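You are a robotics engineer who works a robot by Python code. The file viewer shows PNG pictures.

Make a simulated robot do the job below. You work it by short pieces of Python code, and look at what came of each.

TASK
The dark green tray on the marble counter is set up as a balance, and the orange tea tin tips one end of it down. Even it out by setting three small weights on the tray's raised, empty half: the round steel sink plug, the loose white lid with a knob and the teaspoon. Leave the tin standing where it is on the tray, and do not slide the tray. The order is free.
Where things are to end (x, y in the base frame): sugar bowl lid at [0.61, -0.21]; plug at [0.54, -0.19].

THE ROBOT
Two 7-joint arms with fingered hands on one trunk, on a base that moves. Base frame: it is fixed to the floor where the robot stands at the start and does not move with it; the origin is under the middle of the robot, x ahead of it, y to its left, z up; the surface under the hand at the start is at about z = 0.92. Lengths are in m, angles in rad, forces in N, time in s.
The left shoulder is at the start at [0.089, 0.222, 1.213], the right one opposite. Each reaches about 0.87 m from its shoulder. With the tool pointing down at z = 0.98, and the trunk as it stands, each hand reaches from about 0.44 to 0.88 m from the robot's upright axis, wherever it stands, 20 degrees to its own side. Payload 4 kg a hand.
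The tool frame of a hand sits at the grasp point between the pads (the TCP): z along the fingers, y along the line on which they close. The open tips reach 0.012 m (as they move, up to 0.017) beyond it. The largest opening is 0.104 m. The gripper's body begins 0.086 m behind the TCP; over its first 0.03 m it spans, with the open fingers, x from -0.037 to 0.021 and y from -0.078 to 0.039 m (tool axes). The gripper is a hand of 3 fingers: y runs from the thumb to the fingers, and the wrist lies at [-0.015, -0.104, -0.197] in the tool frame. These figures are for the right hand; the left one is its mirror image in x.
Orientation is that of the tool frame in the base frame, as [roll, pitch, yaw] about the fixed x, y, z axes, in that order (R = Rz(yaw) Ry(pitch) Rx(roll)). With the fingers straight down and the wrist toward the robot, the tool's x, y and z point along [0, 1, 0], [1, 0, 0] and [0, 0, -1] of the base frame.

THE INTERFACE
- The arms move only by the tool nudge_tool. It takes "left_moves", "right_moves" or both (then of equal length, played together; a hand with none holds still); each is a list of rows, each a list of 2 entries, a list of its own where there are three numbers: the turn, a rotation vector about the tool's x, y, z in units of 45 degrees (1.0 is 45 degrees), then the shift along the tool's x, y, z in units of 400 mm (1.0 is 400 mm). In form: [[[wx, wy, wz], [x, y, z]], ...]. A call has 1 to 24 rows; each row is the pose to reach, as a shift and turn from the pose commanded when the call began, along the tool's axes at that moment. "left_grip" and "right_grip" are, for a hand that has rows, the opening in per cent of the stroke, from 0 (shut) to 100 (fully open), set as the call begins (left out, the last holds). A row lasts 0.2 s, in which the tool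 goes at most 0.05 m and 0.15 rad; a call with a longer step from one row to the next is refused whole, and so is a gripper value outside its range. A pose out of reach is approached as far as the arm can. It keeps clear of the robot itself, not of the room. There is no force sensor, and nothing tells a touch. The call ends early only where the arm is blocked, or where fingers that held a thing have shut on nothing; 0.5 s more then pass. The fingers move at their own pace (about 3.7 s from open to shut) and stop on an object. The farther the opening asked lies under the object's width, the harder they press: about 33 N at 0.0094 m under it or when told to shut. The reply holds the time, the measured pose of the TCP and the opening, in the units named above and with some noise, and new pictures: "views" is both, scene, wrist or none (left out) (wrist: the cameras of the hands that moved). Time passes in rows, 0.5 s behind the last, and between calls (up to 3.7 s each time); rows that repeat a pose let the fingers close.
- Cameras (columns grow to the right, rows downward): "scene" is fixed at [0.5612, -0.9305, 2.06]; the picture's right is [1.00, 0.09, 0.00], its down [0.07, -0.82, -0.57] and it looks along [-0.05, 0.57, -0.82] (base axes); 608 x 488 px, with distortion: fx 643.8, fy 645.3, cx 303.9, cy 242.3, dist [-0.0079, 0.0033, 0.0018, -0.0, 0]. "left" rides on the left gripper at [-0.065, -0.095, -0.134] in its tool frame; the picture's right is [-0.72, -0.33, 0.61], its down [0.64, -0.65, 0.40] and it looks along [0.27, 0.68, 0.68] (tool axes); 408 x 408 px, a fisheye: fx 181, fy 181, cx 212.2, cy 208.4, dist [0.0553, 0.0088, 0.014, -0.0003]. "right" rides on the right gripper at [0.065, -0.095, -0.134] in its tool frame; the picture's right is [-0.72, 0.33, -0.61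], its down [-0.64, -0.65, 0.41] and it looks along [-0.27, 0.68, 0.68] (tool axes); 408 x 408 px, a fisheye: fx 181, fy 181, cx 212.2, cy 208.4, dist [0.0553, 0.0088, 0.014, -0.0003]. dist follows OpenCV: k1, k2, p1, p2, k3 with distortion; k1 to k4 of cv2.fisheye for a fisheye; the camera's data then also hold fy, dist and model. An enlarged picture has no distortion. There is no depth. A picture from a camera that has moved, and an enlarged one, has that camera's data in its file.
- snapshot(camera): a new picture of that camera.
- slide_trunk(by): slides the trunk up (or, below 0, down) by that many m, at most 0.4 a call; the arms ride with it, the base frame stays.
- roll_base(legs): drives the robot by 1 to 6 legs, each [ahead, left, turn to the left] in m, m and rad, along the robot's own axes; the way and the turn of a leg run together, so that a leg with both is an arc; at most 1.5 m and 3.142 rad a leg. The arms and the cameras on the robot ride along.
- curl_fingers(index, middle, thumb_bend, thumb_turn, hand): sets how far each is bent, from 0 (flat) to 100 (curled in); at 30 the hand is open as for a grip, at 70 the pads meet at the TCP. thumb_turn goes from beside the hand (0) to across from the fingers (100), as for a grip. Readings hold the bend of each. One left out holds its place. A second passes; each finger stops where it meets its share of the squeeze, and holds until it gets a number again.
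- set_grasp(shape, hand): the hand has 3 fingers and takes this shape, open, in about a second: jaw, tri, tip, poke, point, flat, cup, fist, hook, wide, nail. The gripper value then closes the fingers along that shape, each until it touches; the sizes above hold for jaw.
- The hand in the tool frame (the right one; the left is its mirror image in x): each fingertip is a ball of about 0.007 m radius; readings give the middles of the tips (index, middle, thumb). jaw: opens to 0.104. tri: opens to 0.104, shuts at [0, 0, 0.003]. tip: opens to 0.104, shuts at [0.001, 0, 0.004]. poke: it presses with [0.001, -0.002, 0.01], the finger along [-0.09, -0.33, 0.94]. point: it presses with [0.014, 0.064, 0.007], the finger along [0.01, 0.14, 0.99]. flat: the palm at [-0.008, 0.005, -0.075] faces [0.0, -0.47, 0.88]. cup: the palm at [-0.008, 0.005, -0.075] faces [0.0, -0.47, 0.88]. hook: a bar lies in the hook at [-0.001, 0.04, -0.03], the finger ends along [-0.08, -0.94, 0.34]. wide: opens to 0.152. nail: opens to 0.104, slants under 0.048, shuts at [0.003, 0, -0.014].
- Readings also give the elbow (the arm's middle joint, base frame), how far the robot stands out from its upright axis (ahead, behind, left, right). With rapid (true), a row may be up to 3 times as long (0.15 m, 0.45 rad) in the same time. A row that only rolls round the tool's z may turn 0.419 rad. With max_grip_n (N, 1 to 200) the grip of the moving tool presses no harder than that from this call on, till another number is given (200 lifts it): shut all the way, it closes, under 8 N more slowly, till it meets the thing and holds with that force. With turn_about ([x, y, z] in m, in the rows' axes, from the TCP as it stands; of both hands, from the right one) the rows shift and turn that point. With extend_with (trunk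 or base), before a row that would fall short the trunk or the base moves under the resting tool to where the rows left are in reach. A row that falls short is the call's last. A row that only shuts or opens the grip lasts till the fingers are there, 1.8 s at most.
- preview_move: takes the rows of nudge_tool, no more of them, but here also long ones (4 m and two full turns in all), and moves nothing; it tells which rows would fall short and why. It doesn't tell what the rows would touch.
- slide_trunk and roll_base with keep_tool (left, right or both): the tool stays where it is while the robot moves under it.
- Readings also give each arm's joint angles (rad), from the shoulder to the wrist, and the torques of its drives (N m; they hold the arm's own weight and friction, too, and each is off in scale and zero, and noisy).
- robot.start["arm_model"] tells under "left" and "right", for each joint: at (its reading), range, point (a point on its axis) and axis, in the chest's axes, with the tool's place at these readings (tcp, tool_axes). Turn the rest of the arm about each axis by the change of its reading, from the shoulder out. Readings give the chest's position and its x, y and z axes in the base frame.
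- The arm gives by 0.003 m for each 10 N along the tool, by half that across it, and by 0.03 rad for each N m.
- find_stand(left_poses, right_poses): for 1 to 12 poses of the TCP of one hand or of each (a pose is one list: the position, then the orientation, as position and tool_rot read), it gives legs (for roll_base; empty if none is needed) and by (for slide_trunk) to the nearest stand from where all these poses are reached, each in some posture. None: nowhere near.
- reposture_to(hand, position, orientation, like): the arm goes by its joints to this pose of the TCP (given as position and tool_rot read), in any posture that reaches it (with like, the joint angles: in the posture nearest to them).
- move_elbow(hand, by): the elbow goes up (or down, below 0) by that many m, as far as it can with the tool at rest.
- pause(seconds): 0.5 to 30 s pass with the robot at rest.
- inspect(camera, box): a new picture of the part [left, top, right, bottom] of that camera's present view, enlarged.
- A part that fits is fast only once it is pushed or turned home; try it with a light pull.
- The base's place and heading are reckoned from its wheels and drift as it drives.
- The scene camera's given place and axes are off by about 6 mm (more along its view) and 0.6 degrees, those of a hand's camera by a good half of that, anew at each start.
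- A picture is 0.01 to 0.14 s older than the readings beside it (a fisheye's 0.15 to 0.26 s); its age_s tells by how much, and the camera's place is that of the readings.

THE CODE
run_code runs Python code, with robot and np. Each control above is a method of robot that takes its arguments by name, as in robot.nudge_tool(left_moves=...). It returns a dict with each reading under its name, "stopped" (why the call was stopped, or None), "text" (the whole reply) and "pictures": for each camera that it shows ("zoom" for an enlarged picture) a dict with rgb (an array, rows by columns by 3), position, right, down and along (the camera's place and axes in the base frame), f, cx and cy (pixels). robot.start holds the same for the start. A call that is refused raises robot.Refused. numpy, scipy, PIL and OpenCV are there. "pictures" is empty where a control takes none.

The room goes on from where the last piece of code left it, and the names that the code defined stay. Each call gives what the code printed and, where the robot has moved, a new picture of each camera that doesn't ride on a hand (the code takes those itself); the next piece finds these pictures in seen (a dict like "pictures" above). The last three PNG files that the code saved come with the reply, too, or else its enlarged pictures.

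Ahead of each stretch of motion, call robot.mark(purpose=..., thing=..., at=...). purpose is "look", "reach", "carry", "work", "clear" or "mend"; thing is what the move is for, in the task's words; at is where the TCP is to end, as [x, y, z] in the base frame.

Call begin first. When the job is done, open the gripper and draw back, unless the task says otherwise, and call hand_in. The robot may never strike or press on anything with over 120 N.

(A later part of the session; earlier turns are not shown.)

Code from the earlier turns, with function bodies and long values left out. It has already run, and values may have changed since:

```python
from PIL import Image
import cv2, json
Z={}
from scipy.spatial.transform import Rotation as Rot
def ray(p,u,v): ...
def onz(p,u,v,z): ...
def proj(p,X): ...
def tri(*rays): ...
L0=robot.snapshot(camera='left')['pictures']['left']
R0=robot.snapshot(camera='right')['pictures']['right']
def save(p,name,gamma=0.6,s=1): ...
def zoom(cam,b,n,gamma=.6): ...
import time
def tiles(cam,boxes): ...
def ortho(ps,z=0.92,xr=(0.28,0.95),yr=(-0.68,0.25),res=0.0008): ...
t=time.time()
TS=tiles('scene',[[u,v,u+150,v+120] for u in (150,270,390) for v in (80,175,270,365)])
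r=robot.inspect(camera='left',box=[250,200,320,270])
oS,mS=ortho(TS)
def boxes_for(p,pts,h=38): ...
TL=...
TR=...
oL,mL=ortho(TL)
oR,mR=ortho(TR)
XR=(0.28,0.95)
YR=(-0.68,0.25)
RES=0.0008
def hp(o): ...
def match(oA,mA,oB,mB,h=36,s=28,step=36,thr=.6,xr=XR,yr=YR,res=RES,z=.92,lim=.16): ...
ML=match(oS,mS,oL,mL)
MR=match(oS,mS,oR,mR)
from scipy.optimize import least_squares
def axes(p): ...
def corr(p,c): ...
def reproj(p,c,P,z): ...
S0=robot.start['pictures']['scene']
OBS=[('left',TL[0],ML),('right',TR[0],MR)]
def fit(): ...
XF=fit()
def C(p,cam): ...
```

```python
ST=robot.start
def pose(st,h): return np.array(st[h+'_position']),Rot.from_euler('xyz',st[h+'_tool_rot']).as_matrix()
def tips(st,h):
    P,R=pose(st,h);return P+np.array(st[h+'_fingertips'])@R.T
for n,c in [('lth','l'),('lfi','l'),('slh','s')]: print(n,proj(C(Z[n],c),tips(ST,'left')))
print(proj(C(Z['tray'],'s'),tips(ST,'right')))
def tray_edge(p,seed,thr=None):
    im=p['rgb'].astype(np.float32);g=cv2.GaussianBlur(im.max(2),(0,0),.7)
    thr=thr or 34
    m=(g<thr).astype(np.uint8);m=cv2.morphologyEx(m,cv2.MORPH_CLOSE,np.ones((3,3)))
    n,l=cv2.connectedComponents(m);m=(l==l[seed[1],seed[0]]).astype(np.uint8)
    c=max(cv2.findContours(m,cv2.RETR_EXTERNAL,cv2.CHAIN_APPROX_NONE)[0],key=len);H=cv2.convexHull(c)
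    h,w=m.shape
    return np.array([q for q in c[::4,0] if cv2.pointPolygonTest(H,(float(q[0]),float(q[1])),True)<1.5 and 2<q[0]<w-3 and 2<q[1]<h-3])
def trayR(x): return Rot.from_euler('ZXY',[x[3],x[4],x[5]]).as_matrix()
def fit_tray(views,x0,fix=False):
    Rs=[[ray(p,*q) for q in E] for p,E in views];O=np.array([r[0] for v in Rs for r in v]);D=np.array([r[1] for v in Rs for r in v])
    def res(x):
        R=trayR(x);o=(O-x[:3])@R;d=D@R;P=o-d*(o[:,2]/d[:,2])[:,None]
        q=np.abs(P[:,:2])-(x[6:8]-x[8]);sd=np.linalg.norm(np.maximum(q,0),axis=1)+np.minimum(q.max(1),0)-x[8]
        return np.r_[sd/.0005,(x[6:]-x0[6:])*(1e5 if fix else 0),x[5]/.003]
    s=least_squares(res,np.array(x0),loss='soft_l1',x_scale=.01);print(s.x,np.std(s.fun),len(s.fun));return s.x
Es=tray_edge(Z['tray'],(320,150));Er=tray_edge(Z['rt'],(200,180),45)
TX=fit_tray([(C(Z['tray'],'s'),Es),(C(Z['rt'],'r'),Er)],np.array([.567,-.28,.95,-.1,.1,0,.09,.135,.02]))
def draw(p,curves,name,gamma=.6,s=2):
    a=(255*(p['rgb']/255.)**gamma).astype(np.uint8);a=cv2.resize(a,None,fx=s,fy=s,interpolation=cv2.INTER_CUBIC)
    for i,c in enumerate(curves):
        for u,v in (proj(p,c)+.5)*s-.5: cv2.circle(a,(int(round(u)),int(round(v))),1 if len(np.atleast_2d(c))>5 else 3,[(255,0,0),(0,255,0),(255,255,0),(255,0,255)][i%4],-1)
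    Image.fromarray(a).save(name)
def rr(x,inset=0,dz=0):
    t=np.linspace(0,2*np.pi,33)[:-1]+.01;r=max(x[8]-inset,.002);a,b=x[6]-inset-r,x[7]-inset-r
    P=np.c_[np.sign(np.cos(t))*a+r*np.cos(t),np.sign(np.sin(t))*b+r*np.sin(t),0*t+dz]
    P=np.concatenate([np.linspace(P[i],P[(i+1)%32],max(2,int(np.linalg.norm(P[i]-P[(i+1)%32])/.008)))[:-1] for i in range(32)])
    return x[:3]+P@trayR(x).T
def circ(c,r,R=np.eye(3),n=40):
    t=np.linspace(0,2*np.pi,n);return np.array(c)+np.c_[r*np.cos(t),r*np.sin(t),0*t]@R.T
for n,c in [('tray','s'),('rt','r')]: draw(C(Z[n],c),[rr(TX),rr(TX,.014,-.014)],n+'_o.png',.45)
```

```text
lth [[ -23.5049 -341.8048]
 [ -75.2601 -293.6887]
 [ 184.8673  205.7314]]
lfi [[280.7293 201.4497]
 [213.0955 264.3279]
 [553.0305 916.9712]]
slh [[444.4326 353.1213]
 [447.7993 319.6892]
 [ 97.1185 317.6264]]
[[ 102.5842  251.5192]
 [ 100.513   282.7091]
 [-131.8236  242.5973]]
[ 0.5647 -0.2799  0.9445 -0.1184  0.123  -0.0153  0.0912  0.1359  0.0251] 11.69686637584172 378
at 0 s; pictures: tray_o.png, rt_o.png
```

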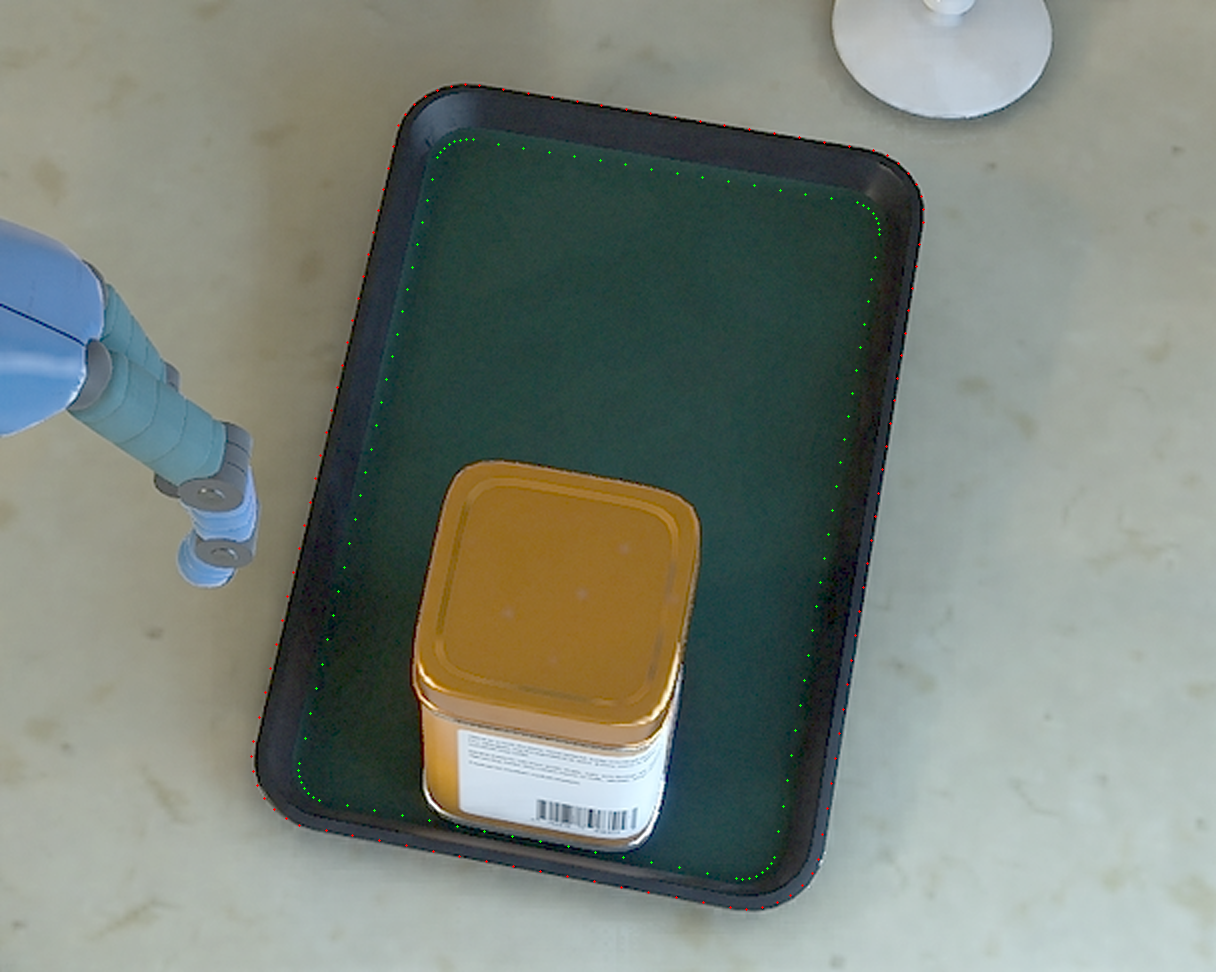

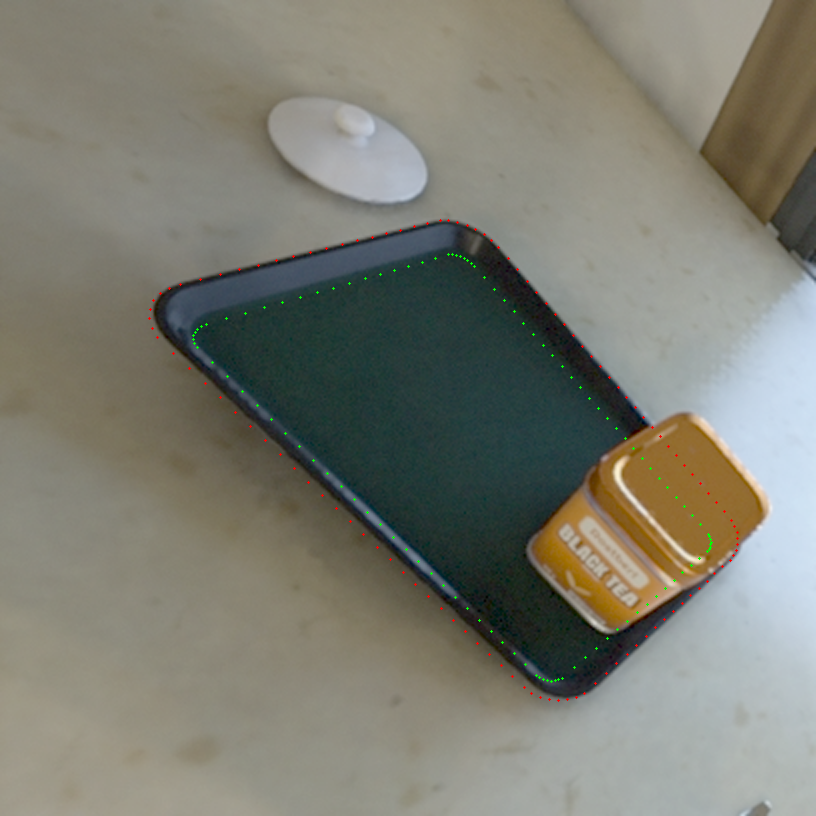

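```python
from scipy.ndimage import map_coordinates
def edges(p,curve,w=5,sign=1,ch=None,minc=2.5,sig=.8):
    uv=proj(p,curve);t=np.roll(uv,-1,0)-np.roll(uv,1,0);n=np.c_[t[:,1],-t[:,0]];n/=np.linalg.norm(n,axis=1)[:,None]+1e-9
    if np.mean(np.sign(((uv-uv.mean(0))*n).sum(1)))<0:n=-n
    im=p['rgb'].astype(np.float32);g=cv2.GaussianBlur(im.mean(2) if ch is None else ch(im),(0,0),sig)
    org=cv2.dilate(((im[...,0]>1.7*im[...,2]+12)).astype(np.uint8),np.ones((9,9)))
    s=np.arange(-w,w+.01,.25);E=[];H,W=g.shape
    for q,m in zip(uv,n):
        if not(w+1<q[0]<W-w-2 and w+1<q[1]<H-w-2) or org[int(q[1]),int(q[0])]: continue
        L=q+s[:,None]*m;v=np.gradient(map_coordinates(g,[L[:,1],L[:,0]],order=3))*4
        v=np.abs(v) if sign==0 else v*sign
        k=v.argmax()
        if v[k]>minc and 0<k<len(s)-1:E.append(L[k])
    return np.array(E)
zoom('left',[350,130,408,215],'lt',.45)
for it in range(2):
    V=[(C(Z[n],c),edges(C(Z[n],c),rr(TX),w)) for n,c,w in [('tray','s',5),('rt','r',6),('lt','l',10)]]
    print([len(e) for _,e in V]);TX=fit_tray(V,TX)
for n,c in [('tray','s'),('rt','r'),('lt','l')]: draw(C(Z[n],c),[rr(TX),rr(TX,.011,-.013)],n+'_o.png',.45)
```

```text
[114, 89, 30]
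[ 0.5655 -0.2812  0.9469 -0.1152  0.1134  0.0019  0.0907  0.1364  0.0247] 0.4643812593487885 237
[114, 90, 30]
[ 0.5655 -0.2812  0.9469 -0.1155  0.1134  0.0021  0.0907  0.1364  0.0247] 0.47133660780200903 238
at 0 s; pictures: tray_o.png, rt_o.png, lt_o.png
```

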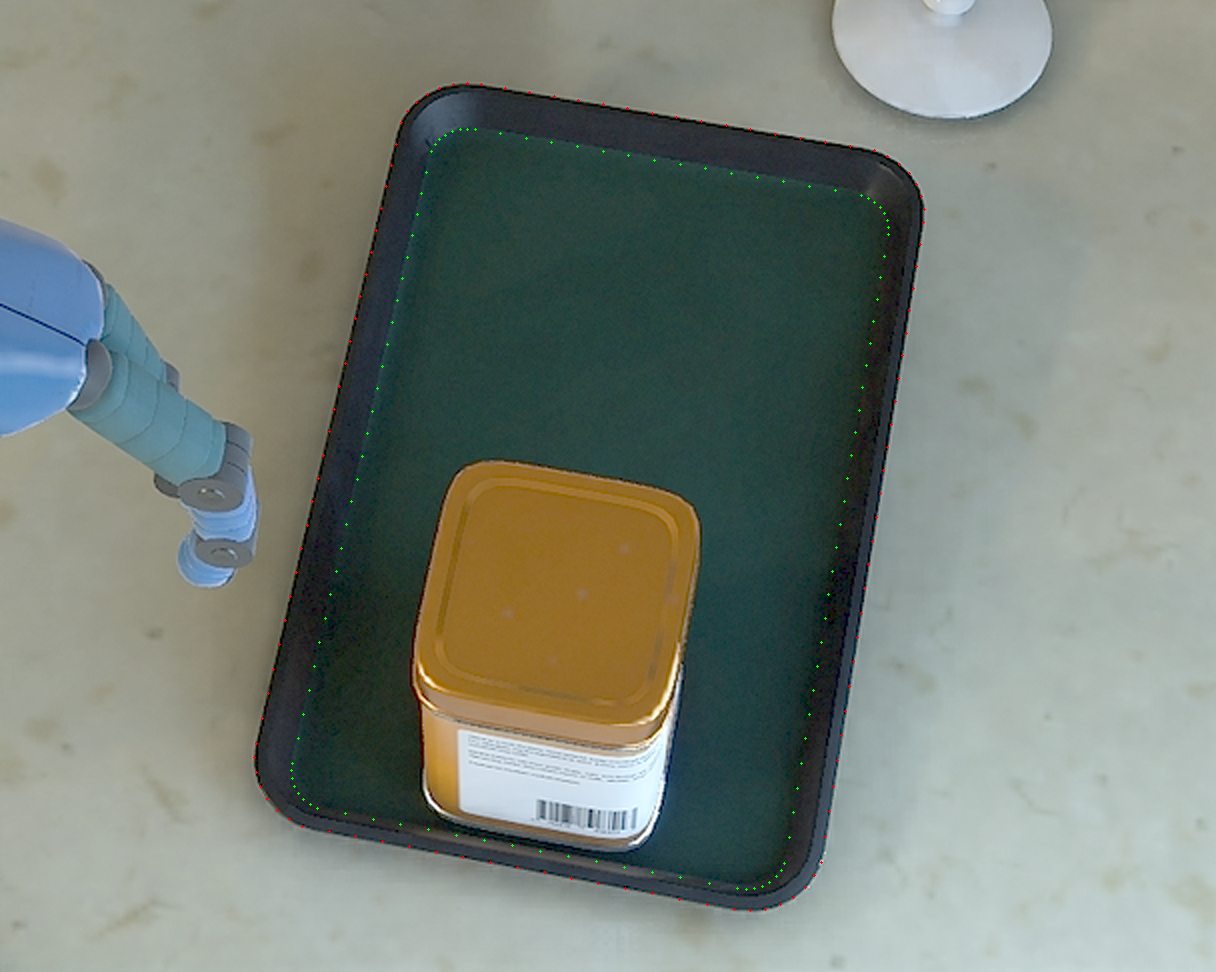

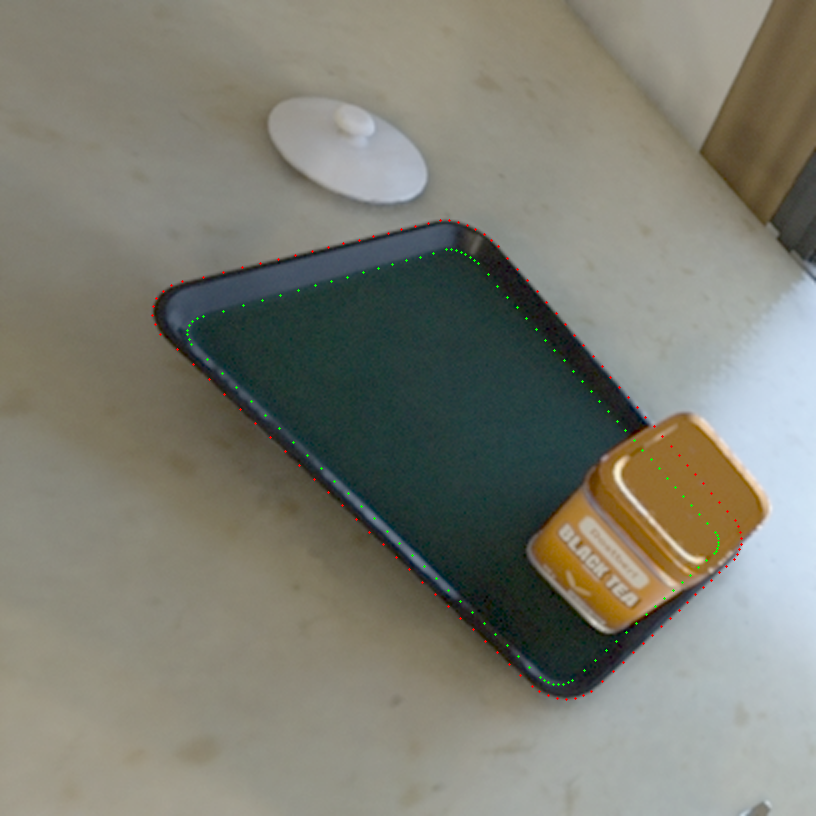

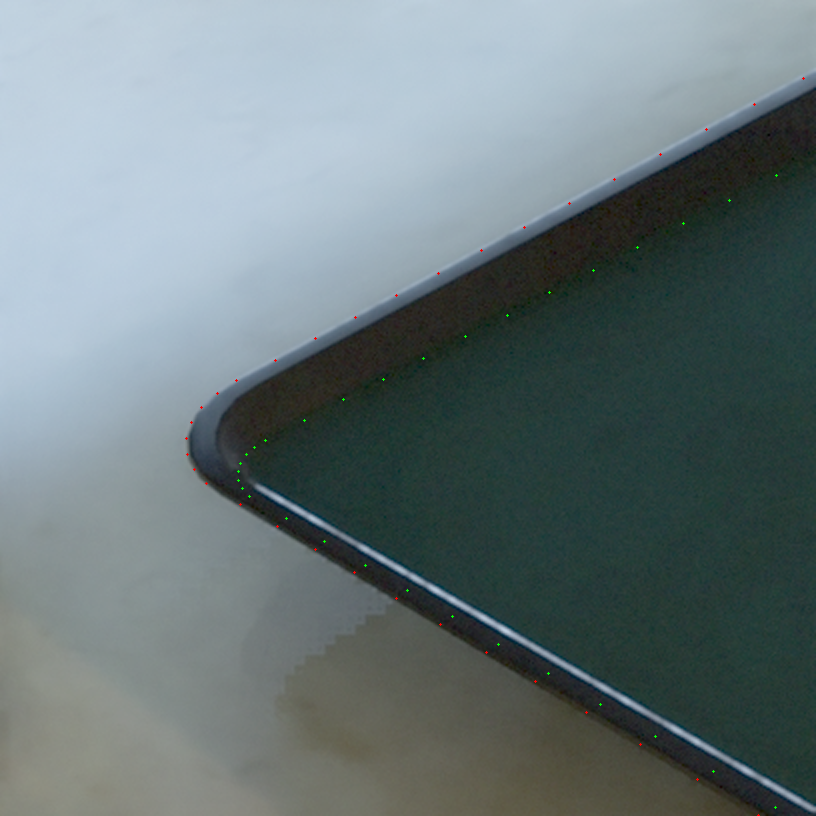

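```python
from scipy.interpolate import CubicSpline, PchipInterpolator
TX0=TX.copy()
print('tin top',tri(ray(C(Z['tray'],'s'),279,298),ray(C(Z['rt'],'r'),347,247)))
def Rdown(deg): return Rot.from_euler('z',deg,degrees=True).as_matrix()@np.array([[0,1,0],[1,0,0],[0,0,-1.]])
def path(P0,R0,wps,v=.035,w=.11,nmin=3):
    Ps=np.array([P0]+[np.array(p,float) for p,_ in wps]);Ws=np.array([np.zeros(3)]+[Rot.from_matrix(R0.T@R).as_rotvec() for _,R in wps])
    d=np.maximum(np.linalg.norm(np.diff(Ps,axis=0),axis=1)/v,np.linalg.norm(np.diff(Ws,axis=0),axis=1)/w);s=np.r_[0,np.cumsum(d+1e-6)]
    f=PchipInterpolator(s,np.c_[Ps,Ws]);n=min(24,max(nmin,int(np.ceil(s[-1]))+3))
    k=np.arange(n)+.5;vel=np.minimum(1,np.minimum(k,n-k)/3);ss=np.cumsum(vel)/vel.sum()*s[-1]
    Q=f(ss)
    return [[(q[3:]/(np.pi/4)).tolist(),(R0.T@(q[:3]-P0)/.4).tolist()] for q in Q]
def show(h):
    print(ST['t'],'stopped',ST['stopped'],ST[h+'_position'],ST[h+'_tool_rot'],'w',ST[h+'_gripper_width'],'tips',ST[h+'_fingertips'],'q',ST[h+'_joint angles'],'tq',ST[h+'_joint torques'],'chest',ST['chest position'])
def go(h,wps,grip=None,v=.035,w=.11,nmin=3,**kw):
    global ST
    a={h+'_moves':path(*pose(ST,h),wps,v,w,nmin)}
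    if grip is not None:a[h+'_grip']=grip
    ST=robot.nudge_tool(**a,**kw);show(h);return ST
def prev(h,wps):
    P0,R0=pose(ST,h)
    rows=[[(Rot.from_matrix(R0.T@R).as_rotvec()/(np.pi/4)).tolist(),(R0.T@(np.array(p)-P0)/.4).tolist()] for p,R in wps]
    print(robot.preview_move(**{h+'_moves':rows})['text'])
prev('right',[((.425,-.505,.99),Rdown(62)),((.425,-.505,.93),Rdown(62)),((.425,-.49,1.03),Rdown(62)),((.45,-.28,1.05),Rdown(70)),((.568,-.256,1.02),Rdown(76)),((.568,-.256,.95),Rdown(76))])
for a in (-30,-50):
    prev('left',[((.484,.033,1.0),Rdown(a)),((.484,.033,.943),Rdown(a)),((.484,.033,1.0),Rdown(a)),((.537,-.19,1.0),Rdown(-50)),((.537,-.19,.965),Rdown(-50)),((.537,-.19,1.02),Rdown(-50)),((.677,-.075,1.0),Rdown(a)),((.677,-.075,.95),Rdown(a)),((.612,-.21,1.0),Rdown(-50)),((.612,-.21,.965),Rdown(-50))])
zoom('scene',[235,380,275,412],'sp2')
```

```text
tin top (array([ 0.5546, -0.3779,  1.0395]), [np.float64(0.0005192483708098989), np.float64(0.0005192483708099224)])
every row is in reach
right fingertips at the last pose, as now bent (base frame): [[0.576, -0.197, 0.949], [0.593, -0.2, 0.948], [0.554, -0.312, 0.951]]
every row is in reach
left fingertips at the last pose, as now bent (base frame): [[0.645, -0.258, 0.965], [0.659, -0.247, 0.964], [0.575, -0.164, 0.966]]
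every row is in reach
left fingertips at the last pose, as now bent (base frame): [[0.645, -0.258, 0.965], [0.659, -0.247, 0.964], [0.575, -0.164, 0.966]]
at 0 s; pictures: scene, sp2.png
```

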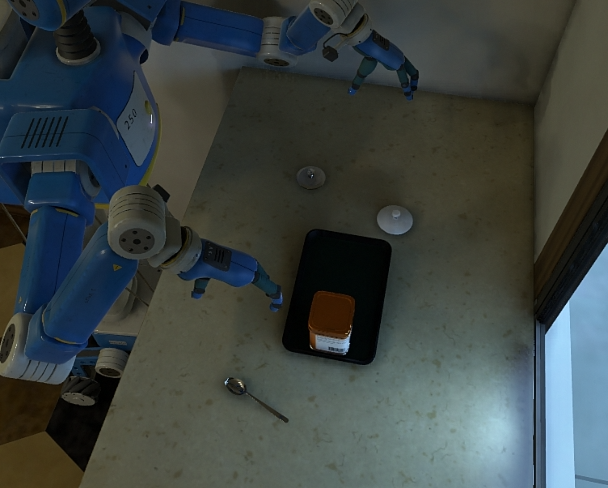

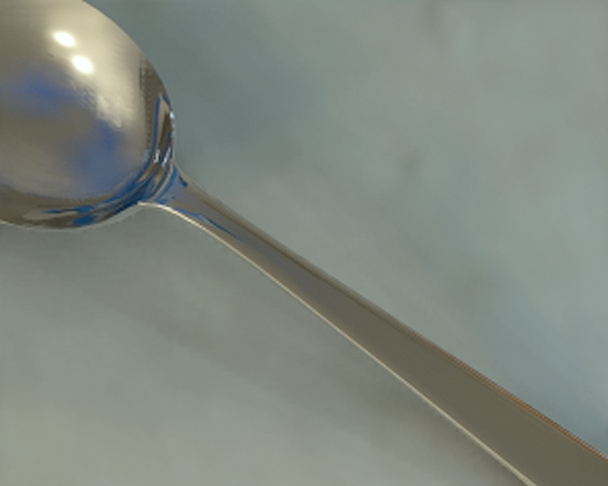

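```python
robot.mark(purpose='reach',thing='teaspoon',at=[0.422,-0.504,0.931])
go('right',[((.422,-.504,.972),Rdown(62))],grip=22,w=.095)
R1=robot.snapshot(camera='right')['pictures']['right'];save(R1,'r.png',s=2)
def zat(cam,P,h,n,gamma=.6):
    p=S0 if cam=='scene' else robot.snapshot(camera=cam)['pictures'][cam]
    u,v=proj(C(p,cam),np.array(P,float))[0];H,W=p['rgb'].shape[:2];hv=h*H/W
    return zoom(cam,[int(max(0,u-h)),int(max(0,v-hv)),int(min(W,u+h)),int(min(H,v+hv))],n,gamma)
zat('right',(.425,-.505,.935),62,'rs2');zat('scene',(.425,-.505,.94),50,'ss2')
```

```text
4.2 stopped None [0.4214, -0.5041, 0.9748] [3.14, 0.003, 2.653] w 0.0213 tips [[0.0062, 0.0175, 0.0043], [-0.0109, 0.0185, 0.0044], [0.0002, -0.0192, 0.0041]] q [-0.012, 1.08, 0.456, 1.595, 1.669, -1.724, -1.114] tq [6.78, 13.09, 4.97, 2.09, 0.57, 0.28, -0.13] chest [0.0026, -0.002, 1.2027]
at 4 s; pictures: scene, r.png, rs2.png, ss2.png
```

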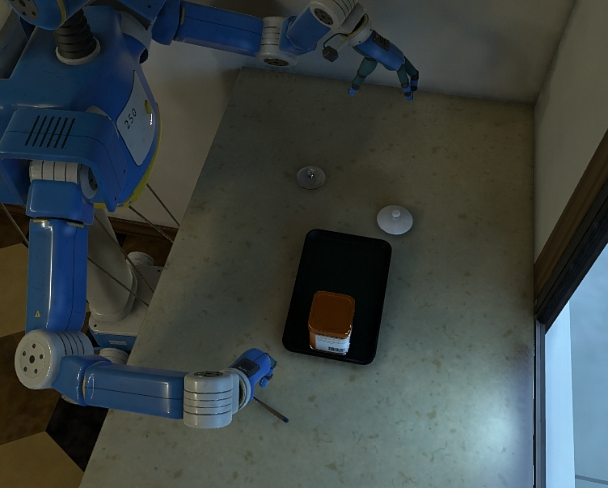

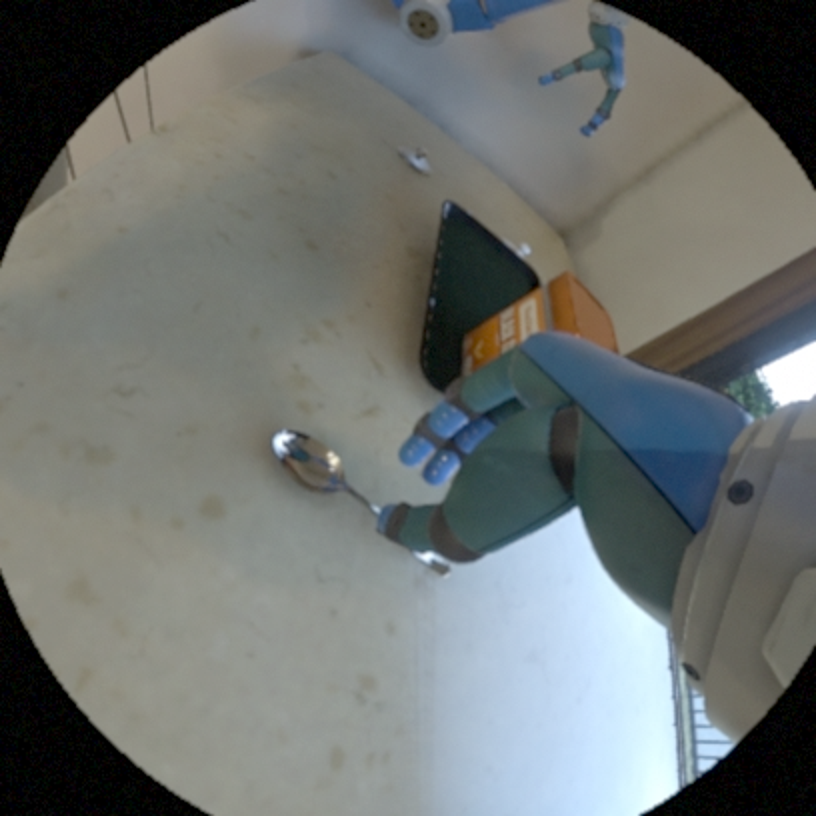

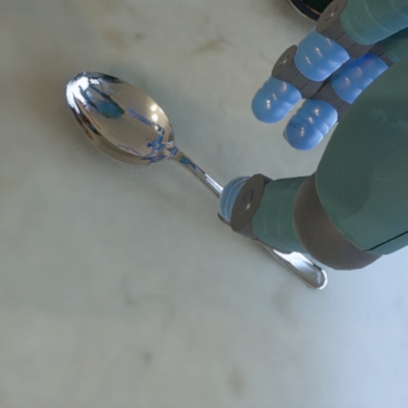

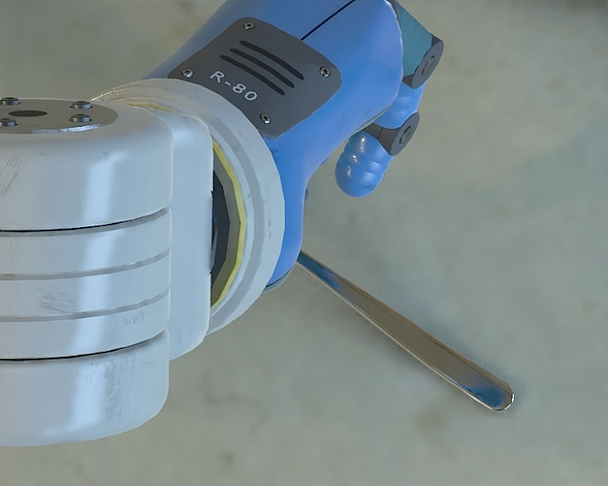

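```python
def addview(h,pts,hh=45,name='o.png'):
    global XF
    p=robot.snapshot(camera=h)['pictures'][h]
    T=tiles(h,boxes_for(p,[(x,y,.92) for x,y in pts],hh))
    print('cam pos',p['position'],np.std([t['position'] for t in T],0))
    o,m=ortho(T);M=match(oS,mS,o,m,step=24,thr=.7);print(len(M))
    save({'rgb':o},name)
    if len(M)>3:
        OBS.append((h,T[0],M));XF=fit()
    return T
print(R1['position'])
T=addview('right',[(.36,-.56),(.36,-.44),(.38,-.32),(.44,-.44),(.45,-.58),(.4,-.12),(.42,-.52)])
print('spoon end',tri(ray(C(Z['sp'],'s'),519,398),ray(C(Z['rs'],'r'),364,95),ray(C(Z['rs2'],'r'),325.5,286)))
print('spoon neck',tri(ray(C(Z['sp'],'s'),246,210),ray(C(Z['rs'],'r'),198,208),ray(C(Z['rs2'],'r'),172,152)))
print('tips px',proj(C(Z['rs2'],'r'),tips(ST,'right')),proj(C(Z['ss2'],'s'),tips(ST,'right')))
print('mid tip',tri(ray(C(Z['ss2'],'s'),356,177),ray(C(Z['rs2'],'r'),302,134)),tips(ST,'right')[1])
zat('right',(.5,-.29,.93),45,'rt2',.45)
```

```text
[ 0.3193 -0.5573  1.1088]
cam pos [ 0.3193 -0.5573  1.1088] [0. 0. 0.]
85
cost 88.48411575463942 641
[-0.0052 -0.0037  0.0027 -0.0071 -0.0044 -0.0011] [ 0.0026 -0.0018 -0.0003 -0.0017  0.0012 -0.0042] [ 0.0011 -0.0001  0.0027 -0.0072  0.0014 -0.0044] 0.9207168584804281
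sd [0.0014 0.0014 0.0028 0.0008 0.0014 0.0018 0.0015 0.0014 0.0016 0.0025
 0.0022 0.0021 0.0012 0.0009 0.0014 0.0015 0.0012 0.0016 0.0018]
spoon end (array([ 0.4895, -0.5412,  0.923 ]), [np.float64(0.0006019888284663123), np.float64(0.0004988054676343147), np.float64(0.000906171716355814)])
spoon neck (array([ 0.4074, -0.4966,  0.9323]), [np.float64(0.00041916131977687613), np.float64(0.0007380028461415753), np.float64(0.0010796431149950316)])
tips px [[267.0856 104.1872]
 [301.3554 130.4792]
 [239.8929 200.2111]] [[306.3589 147.7637]
 [355.8153 175.1167]
 [249.4397 258.6036]]
mid tip (array([ 0.4399, -0.4939,  0.9706]), [np.float64(0.0003535644114638195), np.float64(0.000353564411463807)]) [ 0.4397 -0.4929  0.9705]
at 4 s; pictures: o.png, rt2.png
```

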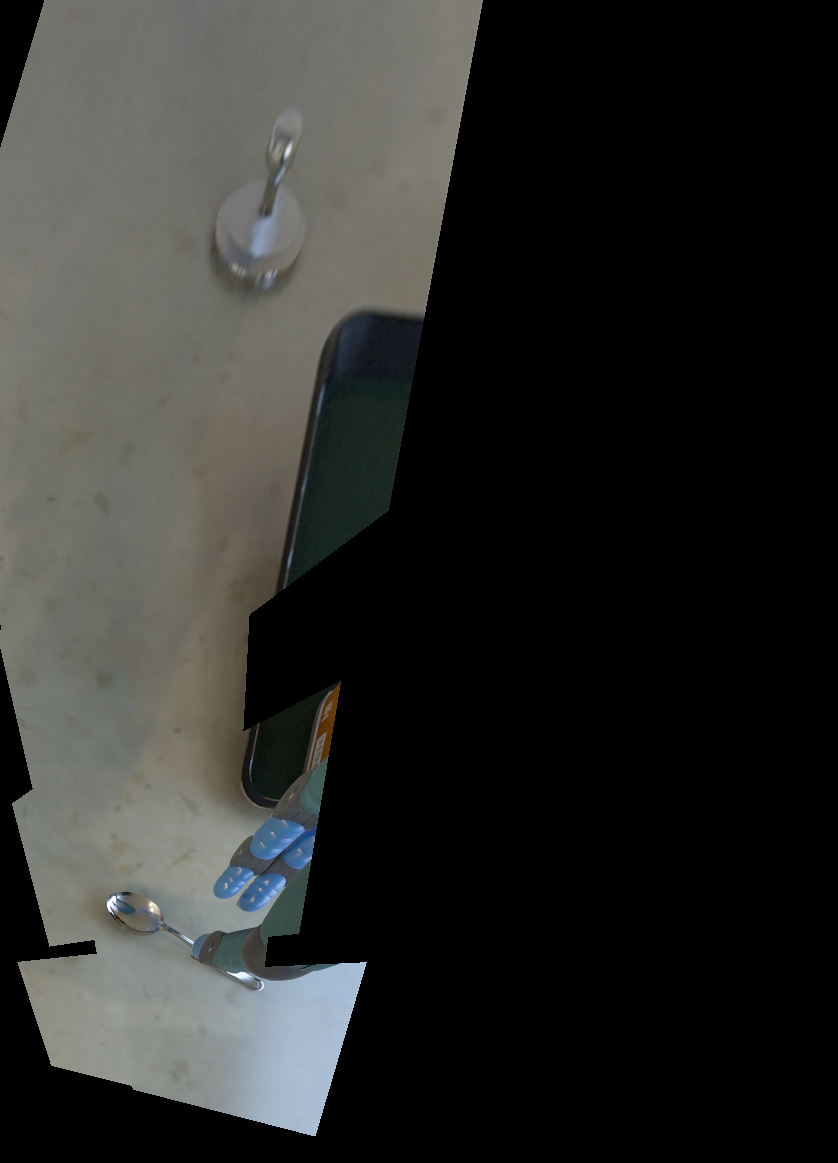

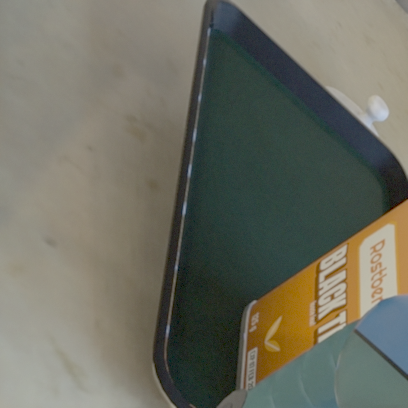

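```python
go('right',[((.4214,-.5036,.9338),Rdown(61.5))],v=.02)
zat('right',(.425,-.505,.93),48,'rs3');zat('scene',(.425,-.505,.94),50,'ss3')
```

```text
5.7 stopped None [0.4218, -0.5014, 0.9343] [3.14, 0.0, 2.642] w 0.0213 tips [[0.0062, 0.0175, 0.0043], [-0.0109, 0.0185, 0.0044], [0.0002, -0.0192, 0.0041]] q [-0.04, 1.026, 0.419, 1.581, 1.618, -1.669, -1.164] tq [6.46, 12.61, 4.94, 2.24, 0.48, 0.32, -0.19] chest [0.0026, -0.002, 1.2027]
at 6 s; pictures: scene, rs3.png, ss3.png
```

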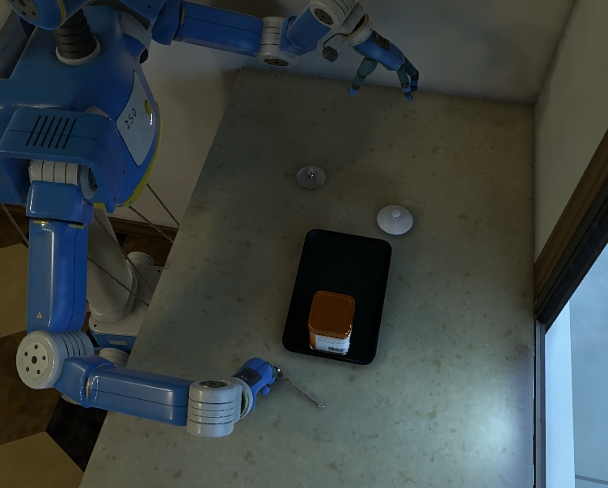

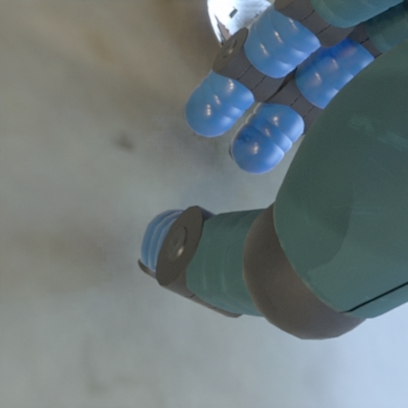

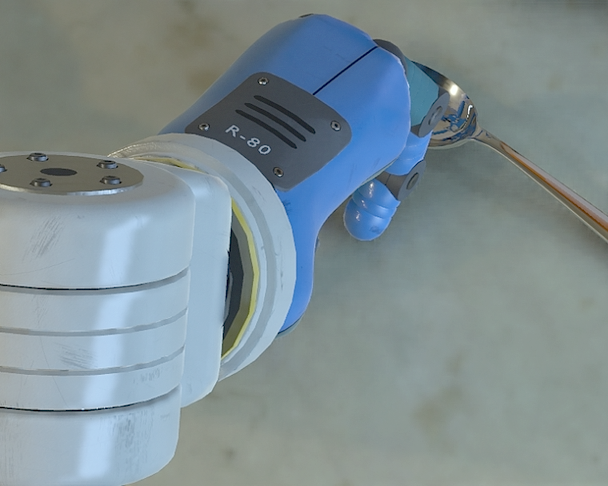

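```python
zoom('scene',[250,345,340,420],'ss4');R2=robot.snapshot(camera='right')['pictures']['right'];save(R2,'r.png',s=2)
zoom('scene',[260,215,420,375],'tray2')
for n in ['tray','tray2']:
    V=[(C(Z[n],'s'),edges(C(Z[n],'s'),rr(TX),6))]+([(C(Z[m],c),edges(C(Z[m],c),rr(TX),w)) for m,c,w in [('rt','r',6),('lt','l',10)]] if n=='tray' else [])
    x=fit_tray(V,TX,fix=(n!='tray'))
    if n=='tray':TX=x;TX0=x.copy()
```

```text
[ 0.5644 -0.2831  0.9491 -0.1154  0.11    0.0024  0.0903  0.1358  0.0244] 0.5336821889436145 237
[ 0.5643 -0.2837  0.9502 -0.1148  0.1096  0.0006  0.0903  0.1358  0.0244] 0.1857204874261261 118
at 6 s; pictures: ss4.png, r.png, tray2.png
```

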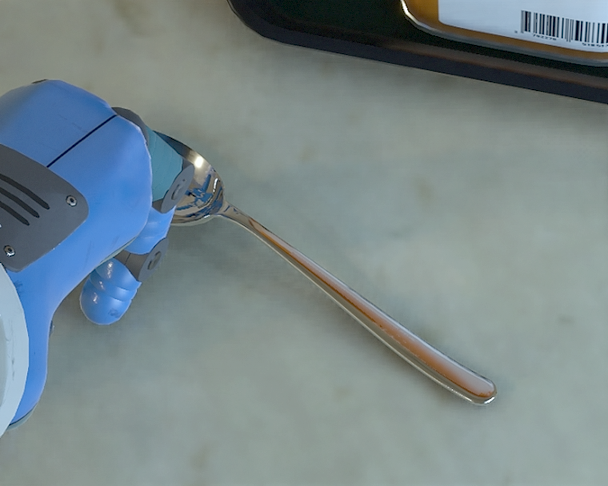

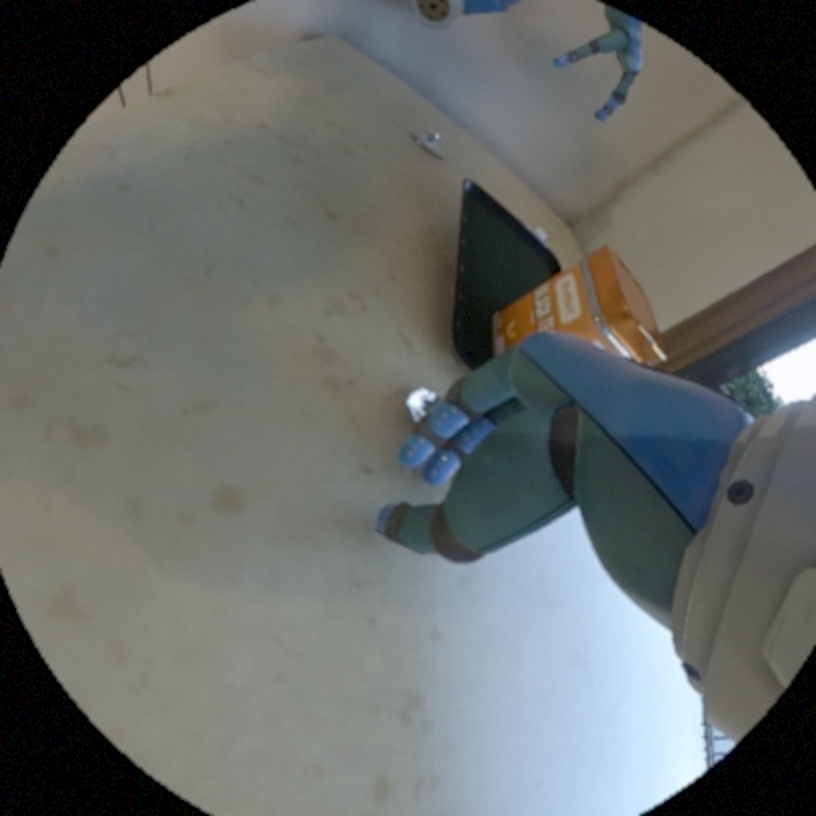

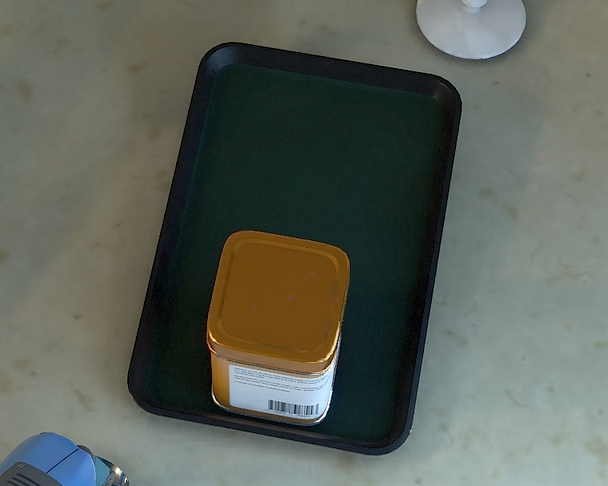

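```python
n0=onz(C(Z['sp'],'s'),246,210,.9323);e0=onz(C(Z['sp'],'s'),519,398,.923)
n1=onz(C(Z['ss4'],'s'),221,208,.9323);e1=onz(C(Z['ss4'],'s'),494,397,.923)
print(n0,e0,n1,e1)
d=(e1-n1)[:2];print(np.linalg.norm(d),np.degrees(np.arctan2(d[1],d[0])));d/=np.linalg.norm(d)
G=n1[:2]+.016*d;print(G,'tip',n1[:2]-.047*d)
print('tin top',tri(ray(C(Z['tray'],'s'),279,298),ray(C(Z['rt'],'r'),347,247)))
print([onz(C(Z['tray'],'s'),*q) for q in [(230,233,1.045),(347,253,1.045),(330,362,1.037),(209,340,1.037)]])
```

```text
[ 0.4078 -0.4968  0.9323] [ 0.4893 -0.5406  0.923 ] [ 0.4705 -0.4616  0.9323] [ 0.5521 -0.507   0.923 ]
0.09336579923878127 -29.083900904783917
[ 0.4845 -0.4693] tip [ 0.4295 -0.4387]
tin top (array([ 0.5535, -0.3793,  1.0411]), [np.float64(0.0007366025944525892), np.float64(0.0007366025944526397)])
[array([ 0.522 , -0.3396,  1.045 ]), array([ 0.5921, -0.3472,  1.045 ]), array([ 0.5858, -0.4153,  1.037 ]), array([ 0.5152, -0.4073,  1.037 ])]
at 6 s; pictures: none, as the robot has not moved
```

```python
P,R=pose(ST,'right')
def tool_pt(p,u,v,x):
    o,d=ray(p,u,v);o=R.T@(o-P);d=R.T@d;return o+d*(x-o[0])/d[0]
for nm,q,x in [('PIP',(435,115),-.023),('DIP',(412,181),-.020),('tip',(365,220),-.011)]: print(nm,tool_pt(C(Z['ss3'],'s'),*q,x))
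for nm,q,x in [('PIP',(455/2,391/2),.018),('PIPout',(460/2,379/2),.015),('MCP',(527/2,340/2),.018),('DIP',(421/2,425/2),.015)]: print(nm,tool_pt(C(R2,'r'),*q,x))
P,R=pose(robot.start,'left')
for nm,q,x in [('PIP',(423,275),-.018),('DIP',(441,326),-.015),('MCP',(400,168),-.02),('knuckle',(423,120),-.01),('heel',(105,40),-.01),('tb',(185,100),-.01),('thumb',(133,195),-.005)]: print(nm,tool_pt(C(Z['slh'],'s'),*q,x))
```

```text
PIP [-0.023   0.0416 -0.0439]
DIP [-0.02    0.0313 -0.0096]
tip [-0.011   0.0179  0.0063]
PIP [ 0.018   0.0239 -0.0399]
PIPout [ 0.015   0.0416 -0.0333]
MCP [ 0.018   0.0268 -0.0792]
DIP [ 0.015   0.0193 -0.0149]
PIP [-0.018   0.0437 -0.0387]
DIP [-0.015   0.0528 -0.0146]
MCP [-0.02    0.0307 -0.0837]
knuckle [-0.01    0.0365 -0.0949]
heel [-0.01   -0.0654 -0.1186]
tb [-0.01   -0.0388 -0.0972]
thumb [-0.005  -0.0525 -0.0535]
at 6 s; pictures: none, as the robot has not moved
```

```python
robot.mark(purpose='mend',thing='teaspoon',at=[0.4843,-0.4693,0.9338])
go('right',[((.424,-.501,.955),Rdown(61)),((.452,-.487,.968),Rdown(61)),((.4835,-.4703,.958),Rdown(61)),((.4843,-.4693,.9338),Rdown(61))],v=.018)
zat('right',(.484,-.469,.93),48,'rs3');zat('scene',(.484,-.469,.94),50,'ss3')
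```

```text
8.0 stopped None [0.4843, -0.4695, 0.9331] [3.14, 0.0, 2.642] w 0.0213 tips [[0.0062, 0.0175, 0.0043], [-0.0109, 0.0185, 0.0044], [0.0002, -0.0192, 0.0041]] q [0.169, 1.011, 0.239, 1.497, 1.559, -1.623, -1.103] tq [8.06, 11.61, 4.84, 2.67, 0.49, 0.34, -0.18] chest [0.0031, -0.0018, 1.2027]
at 8 s; pictures: scene, rs3.png, ss3.png
```

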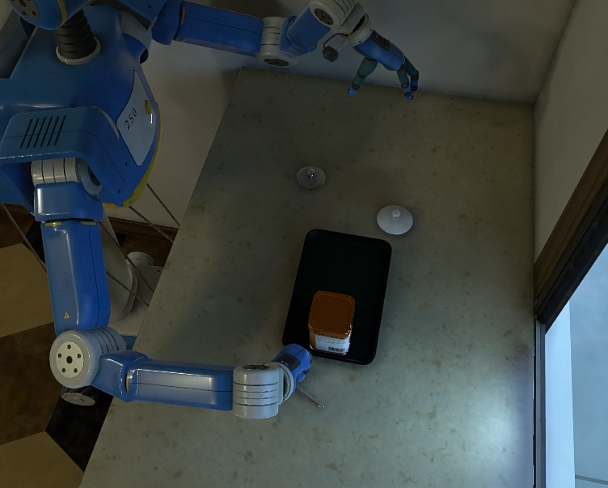

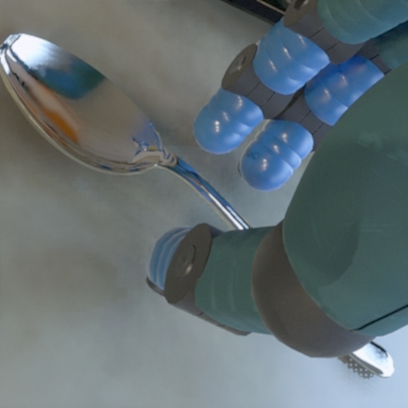

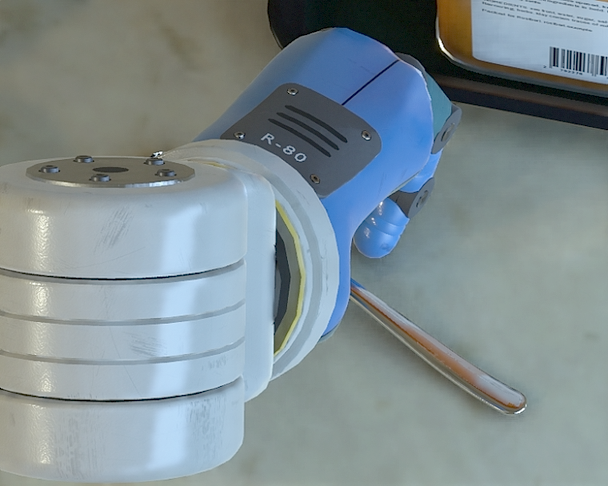

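```python
robot.mark(purpose='reach',thing='teaspoon',at=[0.4843,-0.4695,0.9331])
ST=robot.nudge_tool(right_moves=[[[0,0,0],[0,0,0]]],right_grip=0,max_grip_n=5);show('right');print(ST['text'][:300])
zat('right',(.484,-.469,.93),48,'rs4');zat('scene',(.484,-.469,.94),50,'ss5')
```

```text
9.5 stopped None [0.484, -0.4697, 0.9332] [3.142, 0.0, 2.642] w 0.0 tips [[0.0066, 0.0041, 0.0041], [-0.011, 0.0048, 0.0025], [0.0, -0.0064, 0.0018]] q [0.169, 1.011, 0.239, 1.499, 1.559, -1.623, -1.103] tq [8.46, 11.99, 4.79, 2.99, 0.56, 0.32, -0.15] chest [0.003, -0.0019, 1.2027]
t: 9.5
left_position: [0.6218, 0.0821, 1.145]
left_tool_rot: [-3.139, -0.001, 1.57]
left_gripper_width: 0.1036
left_shape: jaw
left_bend: [30.0, 30.0, 30.0, 97.0]
left_fingertips: [[-0.007, 0.0578, 0.0024], [0.0112, 0.0592, 0.004], [0.0, -0.0598, 0.0025]]
left_joint angles: [1.108, 0.384, -0.302, 1.
at 10 s; pictures: scene, rs4.png, ss5.png
```

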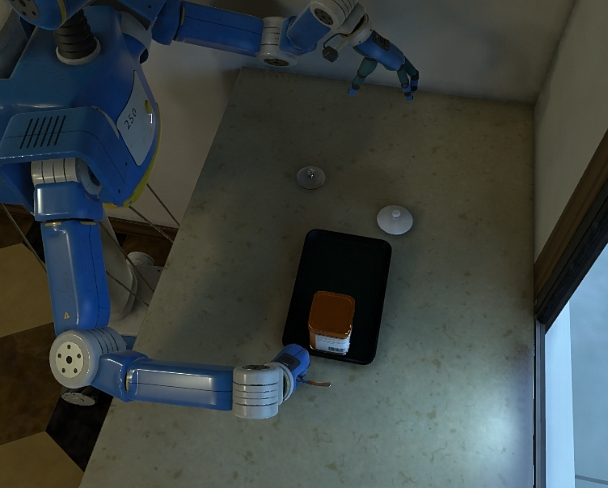

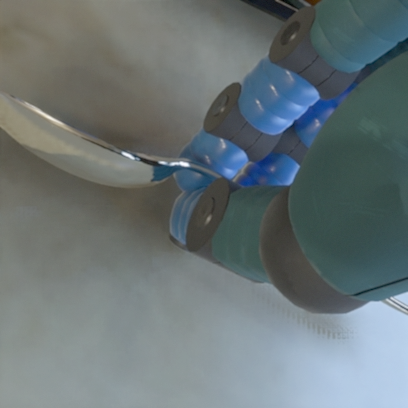

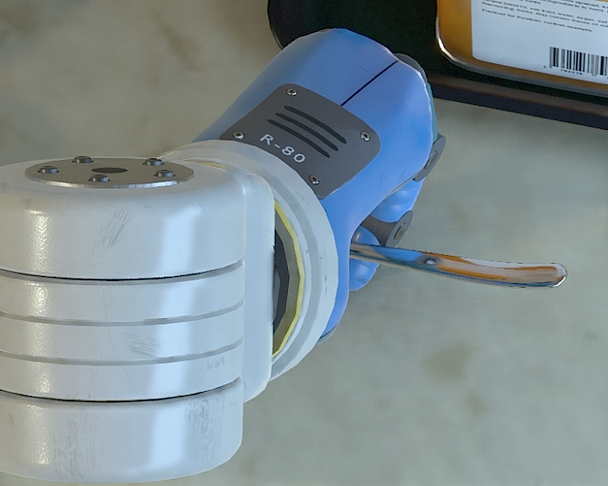

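```python
R3=robot.snapshot(camera='right')['pictures']['right'];save(R3,'r.png',s=2)
zat('right',(.484,-.469,.935),85,'rs5');zat('right',(.484,-.469,.935),22,'rs6');zat('scene',(.5,-.475,.94),22,'ss6')
print(ST['right_bend']);print(ST['text'][300:])
```

```text
[71.0, 71.0, 71.0, 100.0]
719, 0.478, -2.012, 0.663]
left_joint torques: [14.72, 5.29, 5.0, 4.37, -0.05, 0.64, 0.25]
left_elbow: [0.3893, 0.2729, 1.1107]
right_position: [0.484, -0.4697, 0.9332]
right_tool_rot: [3.142, 0.0, 2.642]
right_gripper_width: 0.0
right_shape: jaw
right_bend: [71.0, 71.0, 71.0, 100.0]
right_fingertips: [[0.0066, 0.0041, 0.0041], [-0.011, 0.0048, 0.0025], [0.0, -0.0064, 0.0018]]
right_joint angles: [0.169, 1.011, 0.239, 1.499, 1.559, -1.623, -1.103]
right_joint torques: [8.46, 11.99, 4.79, 2.99, 0.56, 0.32, -0.15]
right_elbow: [0.1407, -0.5, 1.0488]
right joints allow a turn about the tool's z of: [2.269, -2.094]
trunk travel left (down, up): [-0.617, 0.323]
robot x, y, heading: [0.0028, 0.0007, 0.004]
stands out: [0.699, 0.307, 0.341, 0.624]
chest position: [0.003, -0.0019, 1.2027]
chest axes: [[1.0, 0.0, -0.0025], [0.0, 1.0, 0.0017], [0.0025, -0.0017, 1.0]]
at 10 s; pictures: rs5.png, rs6.png, ss6.png
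```

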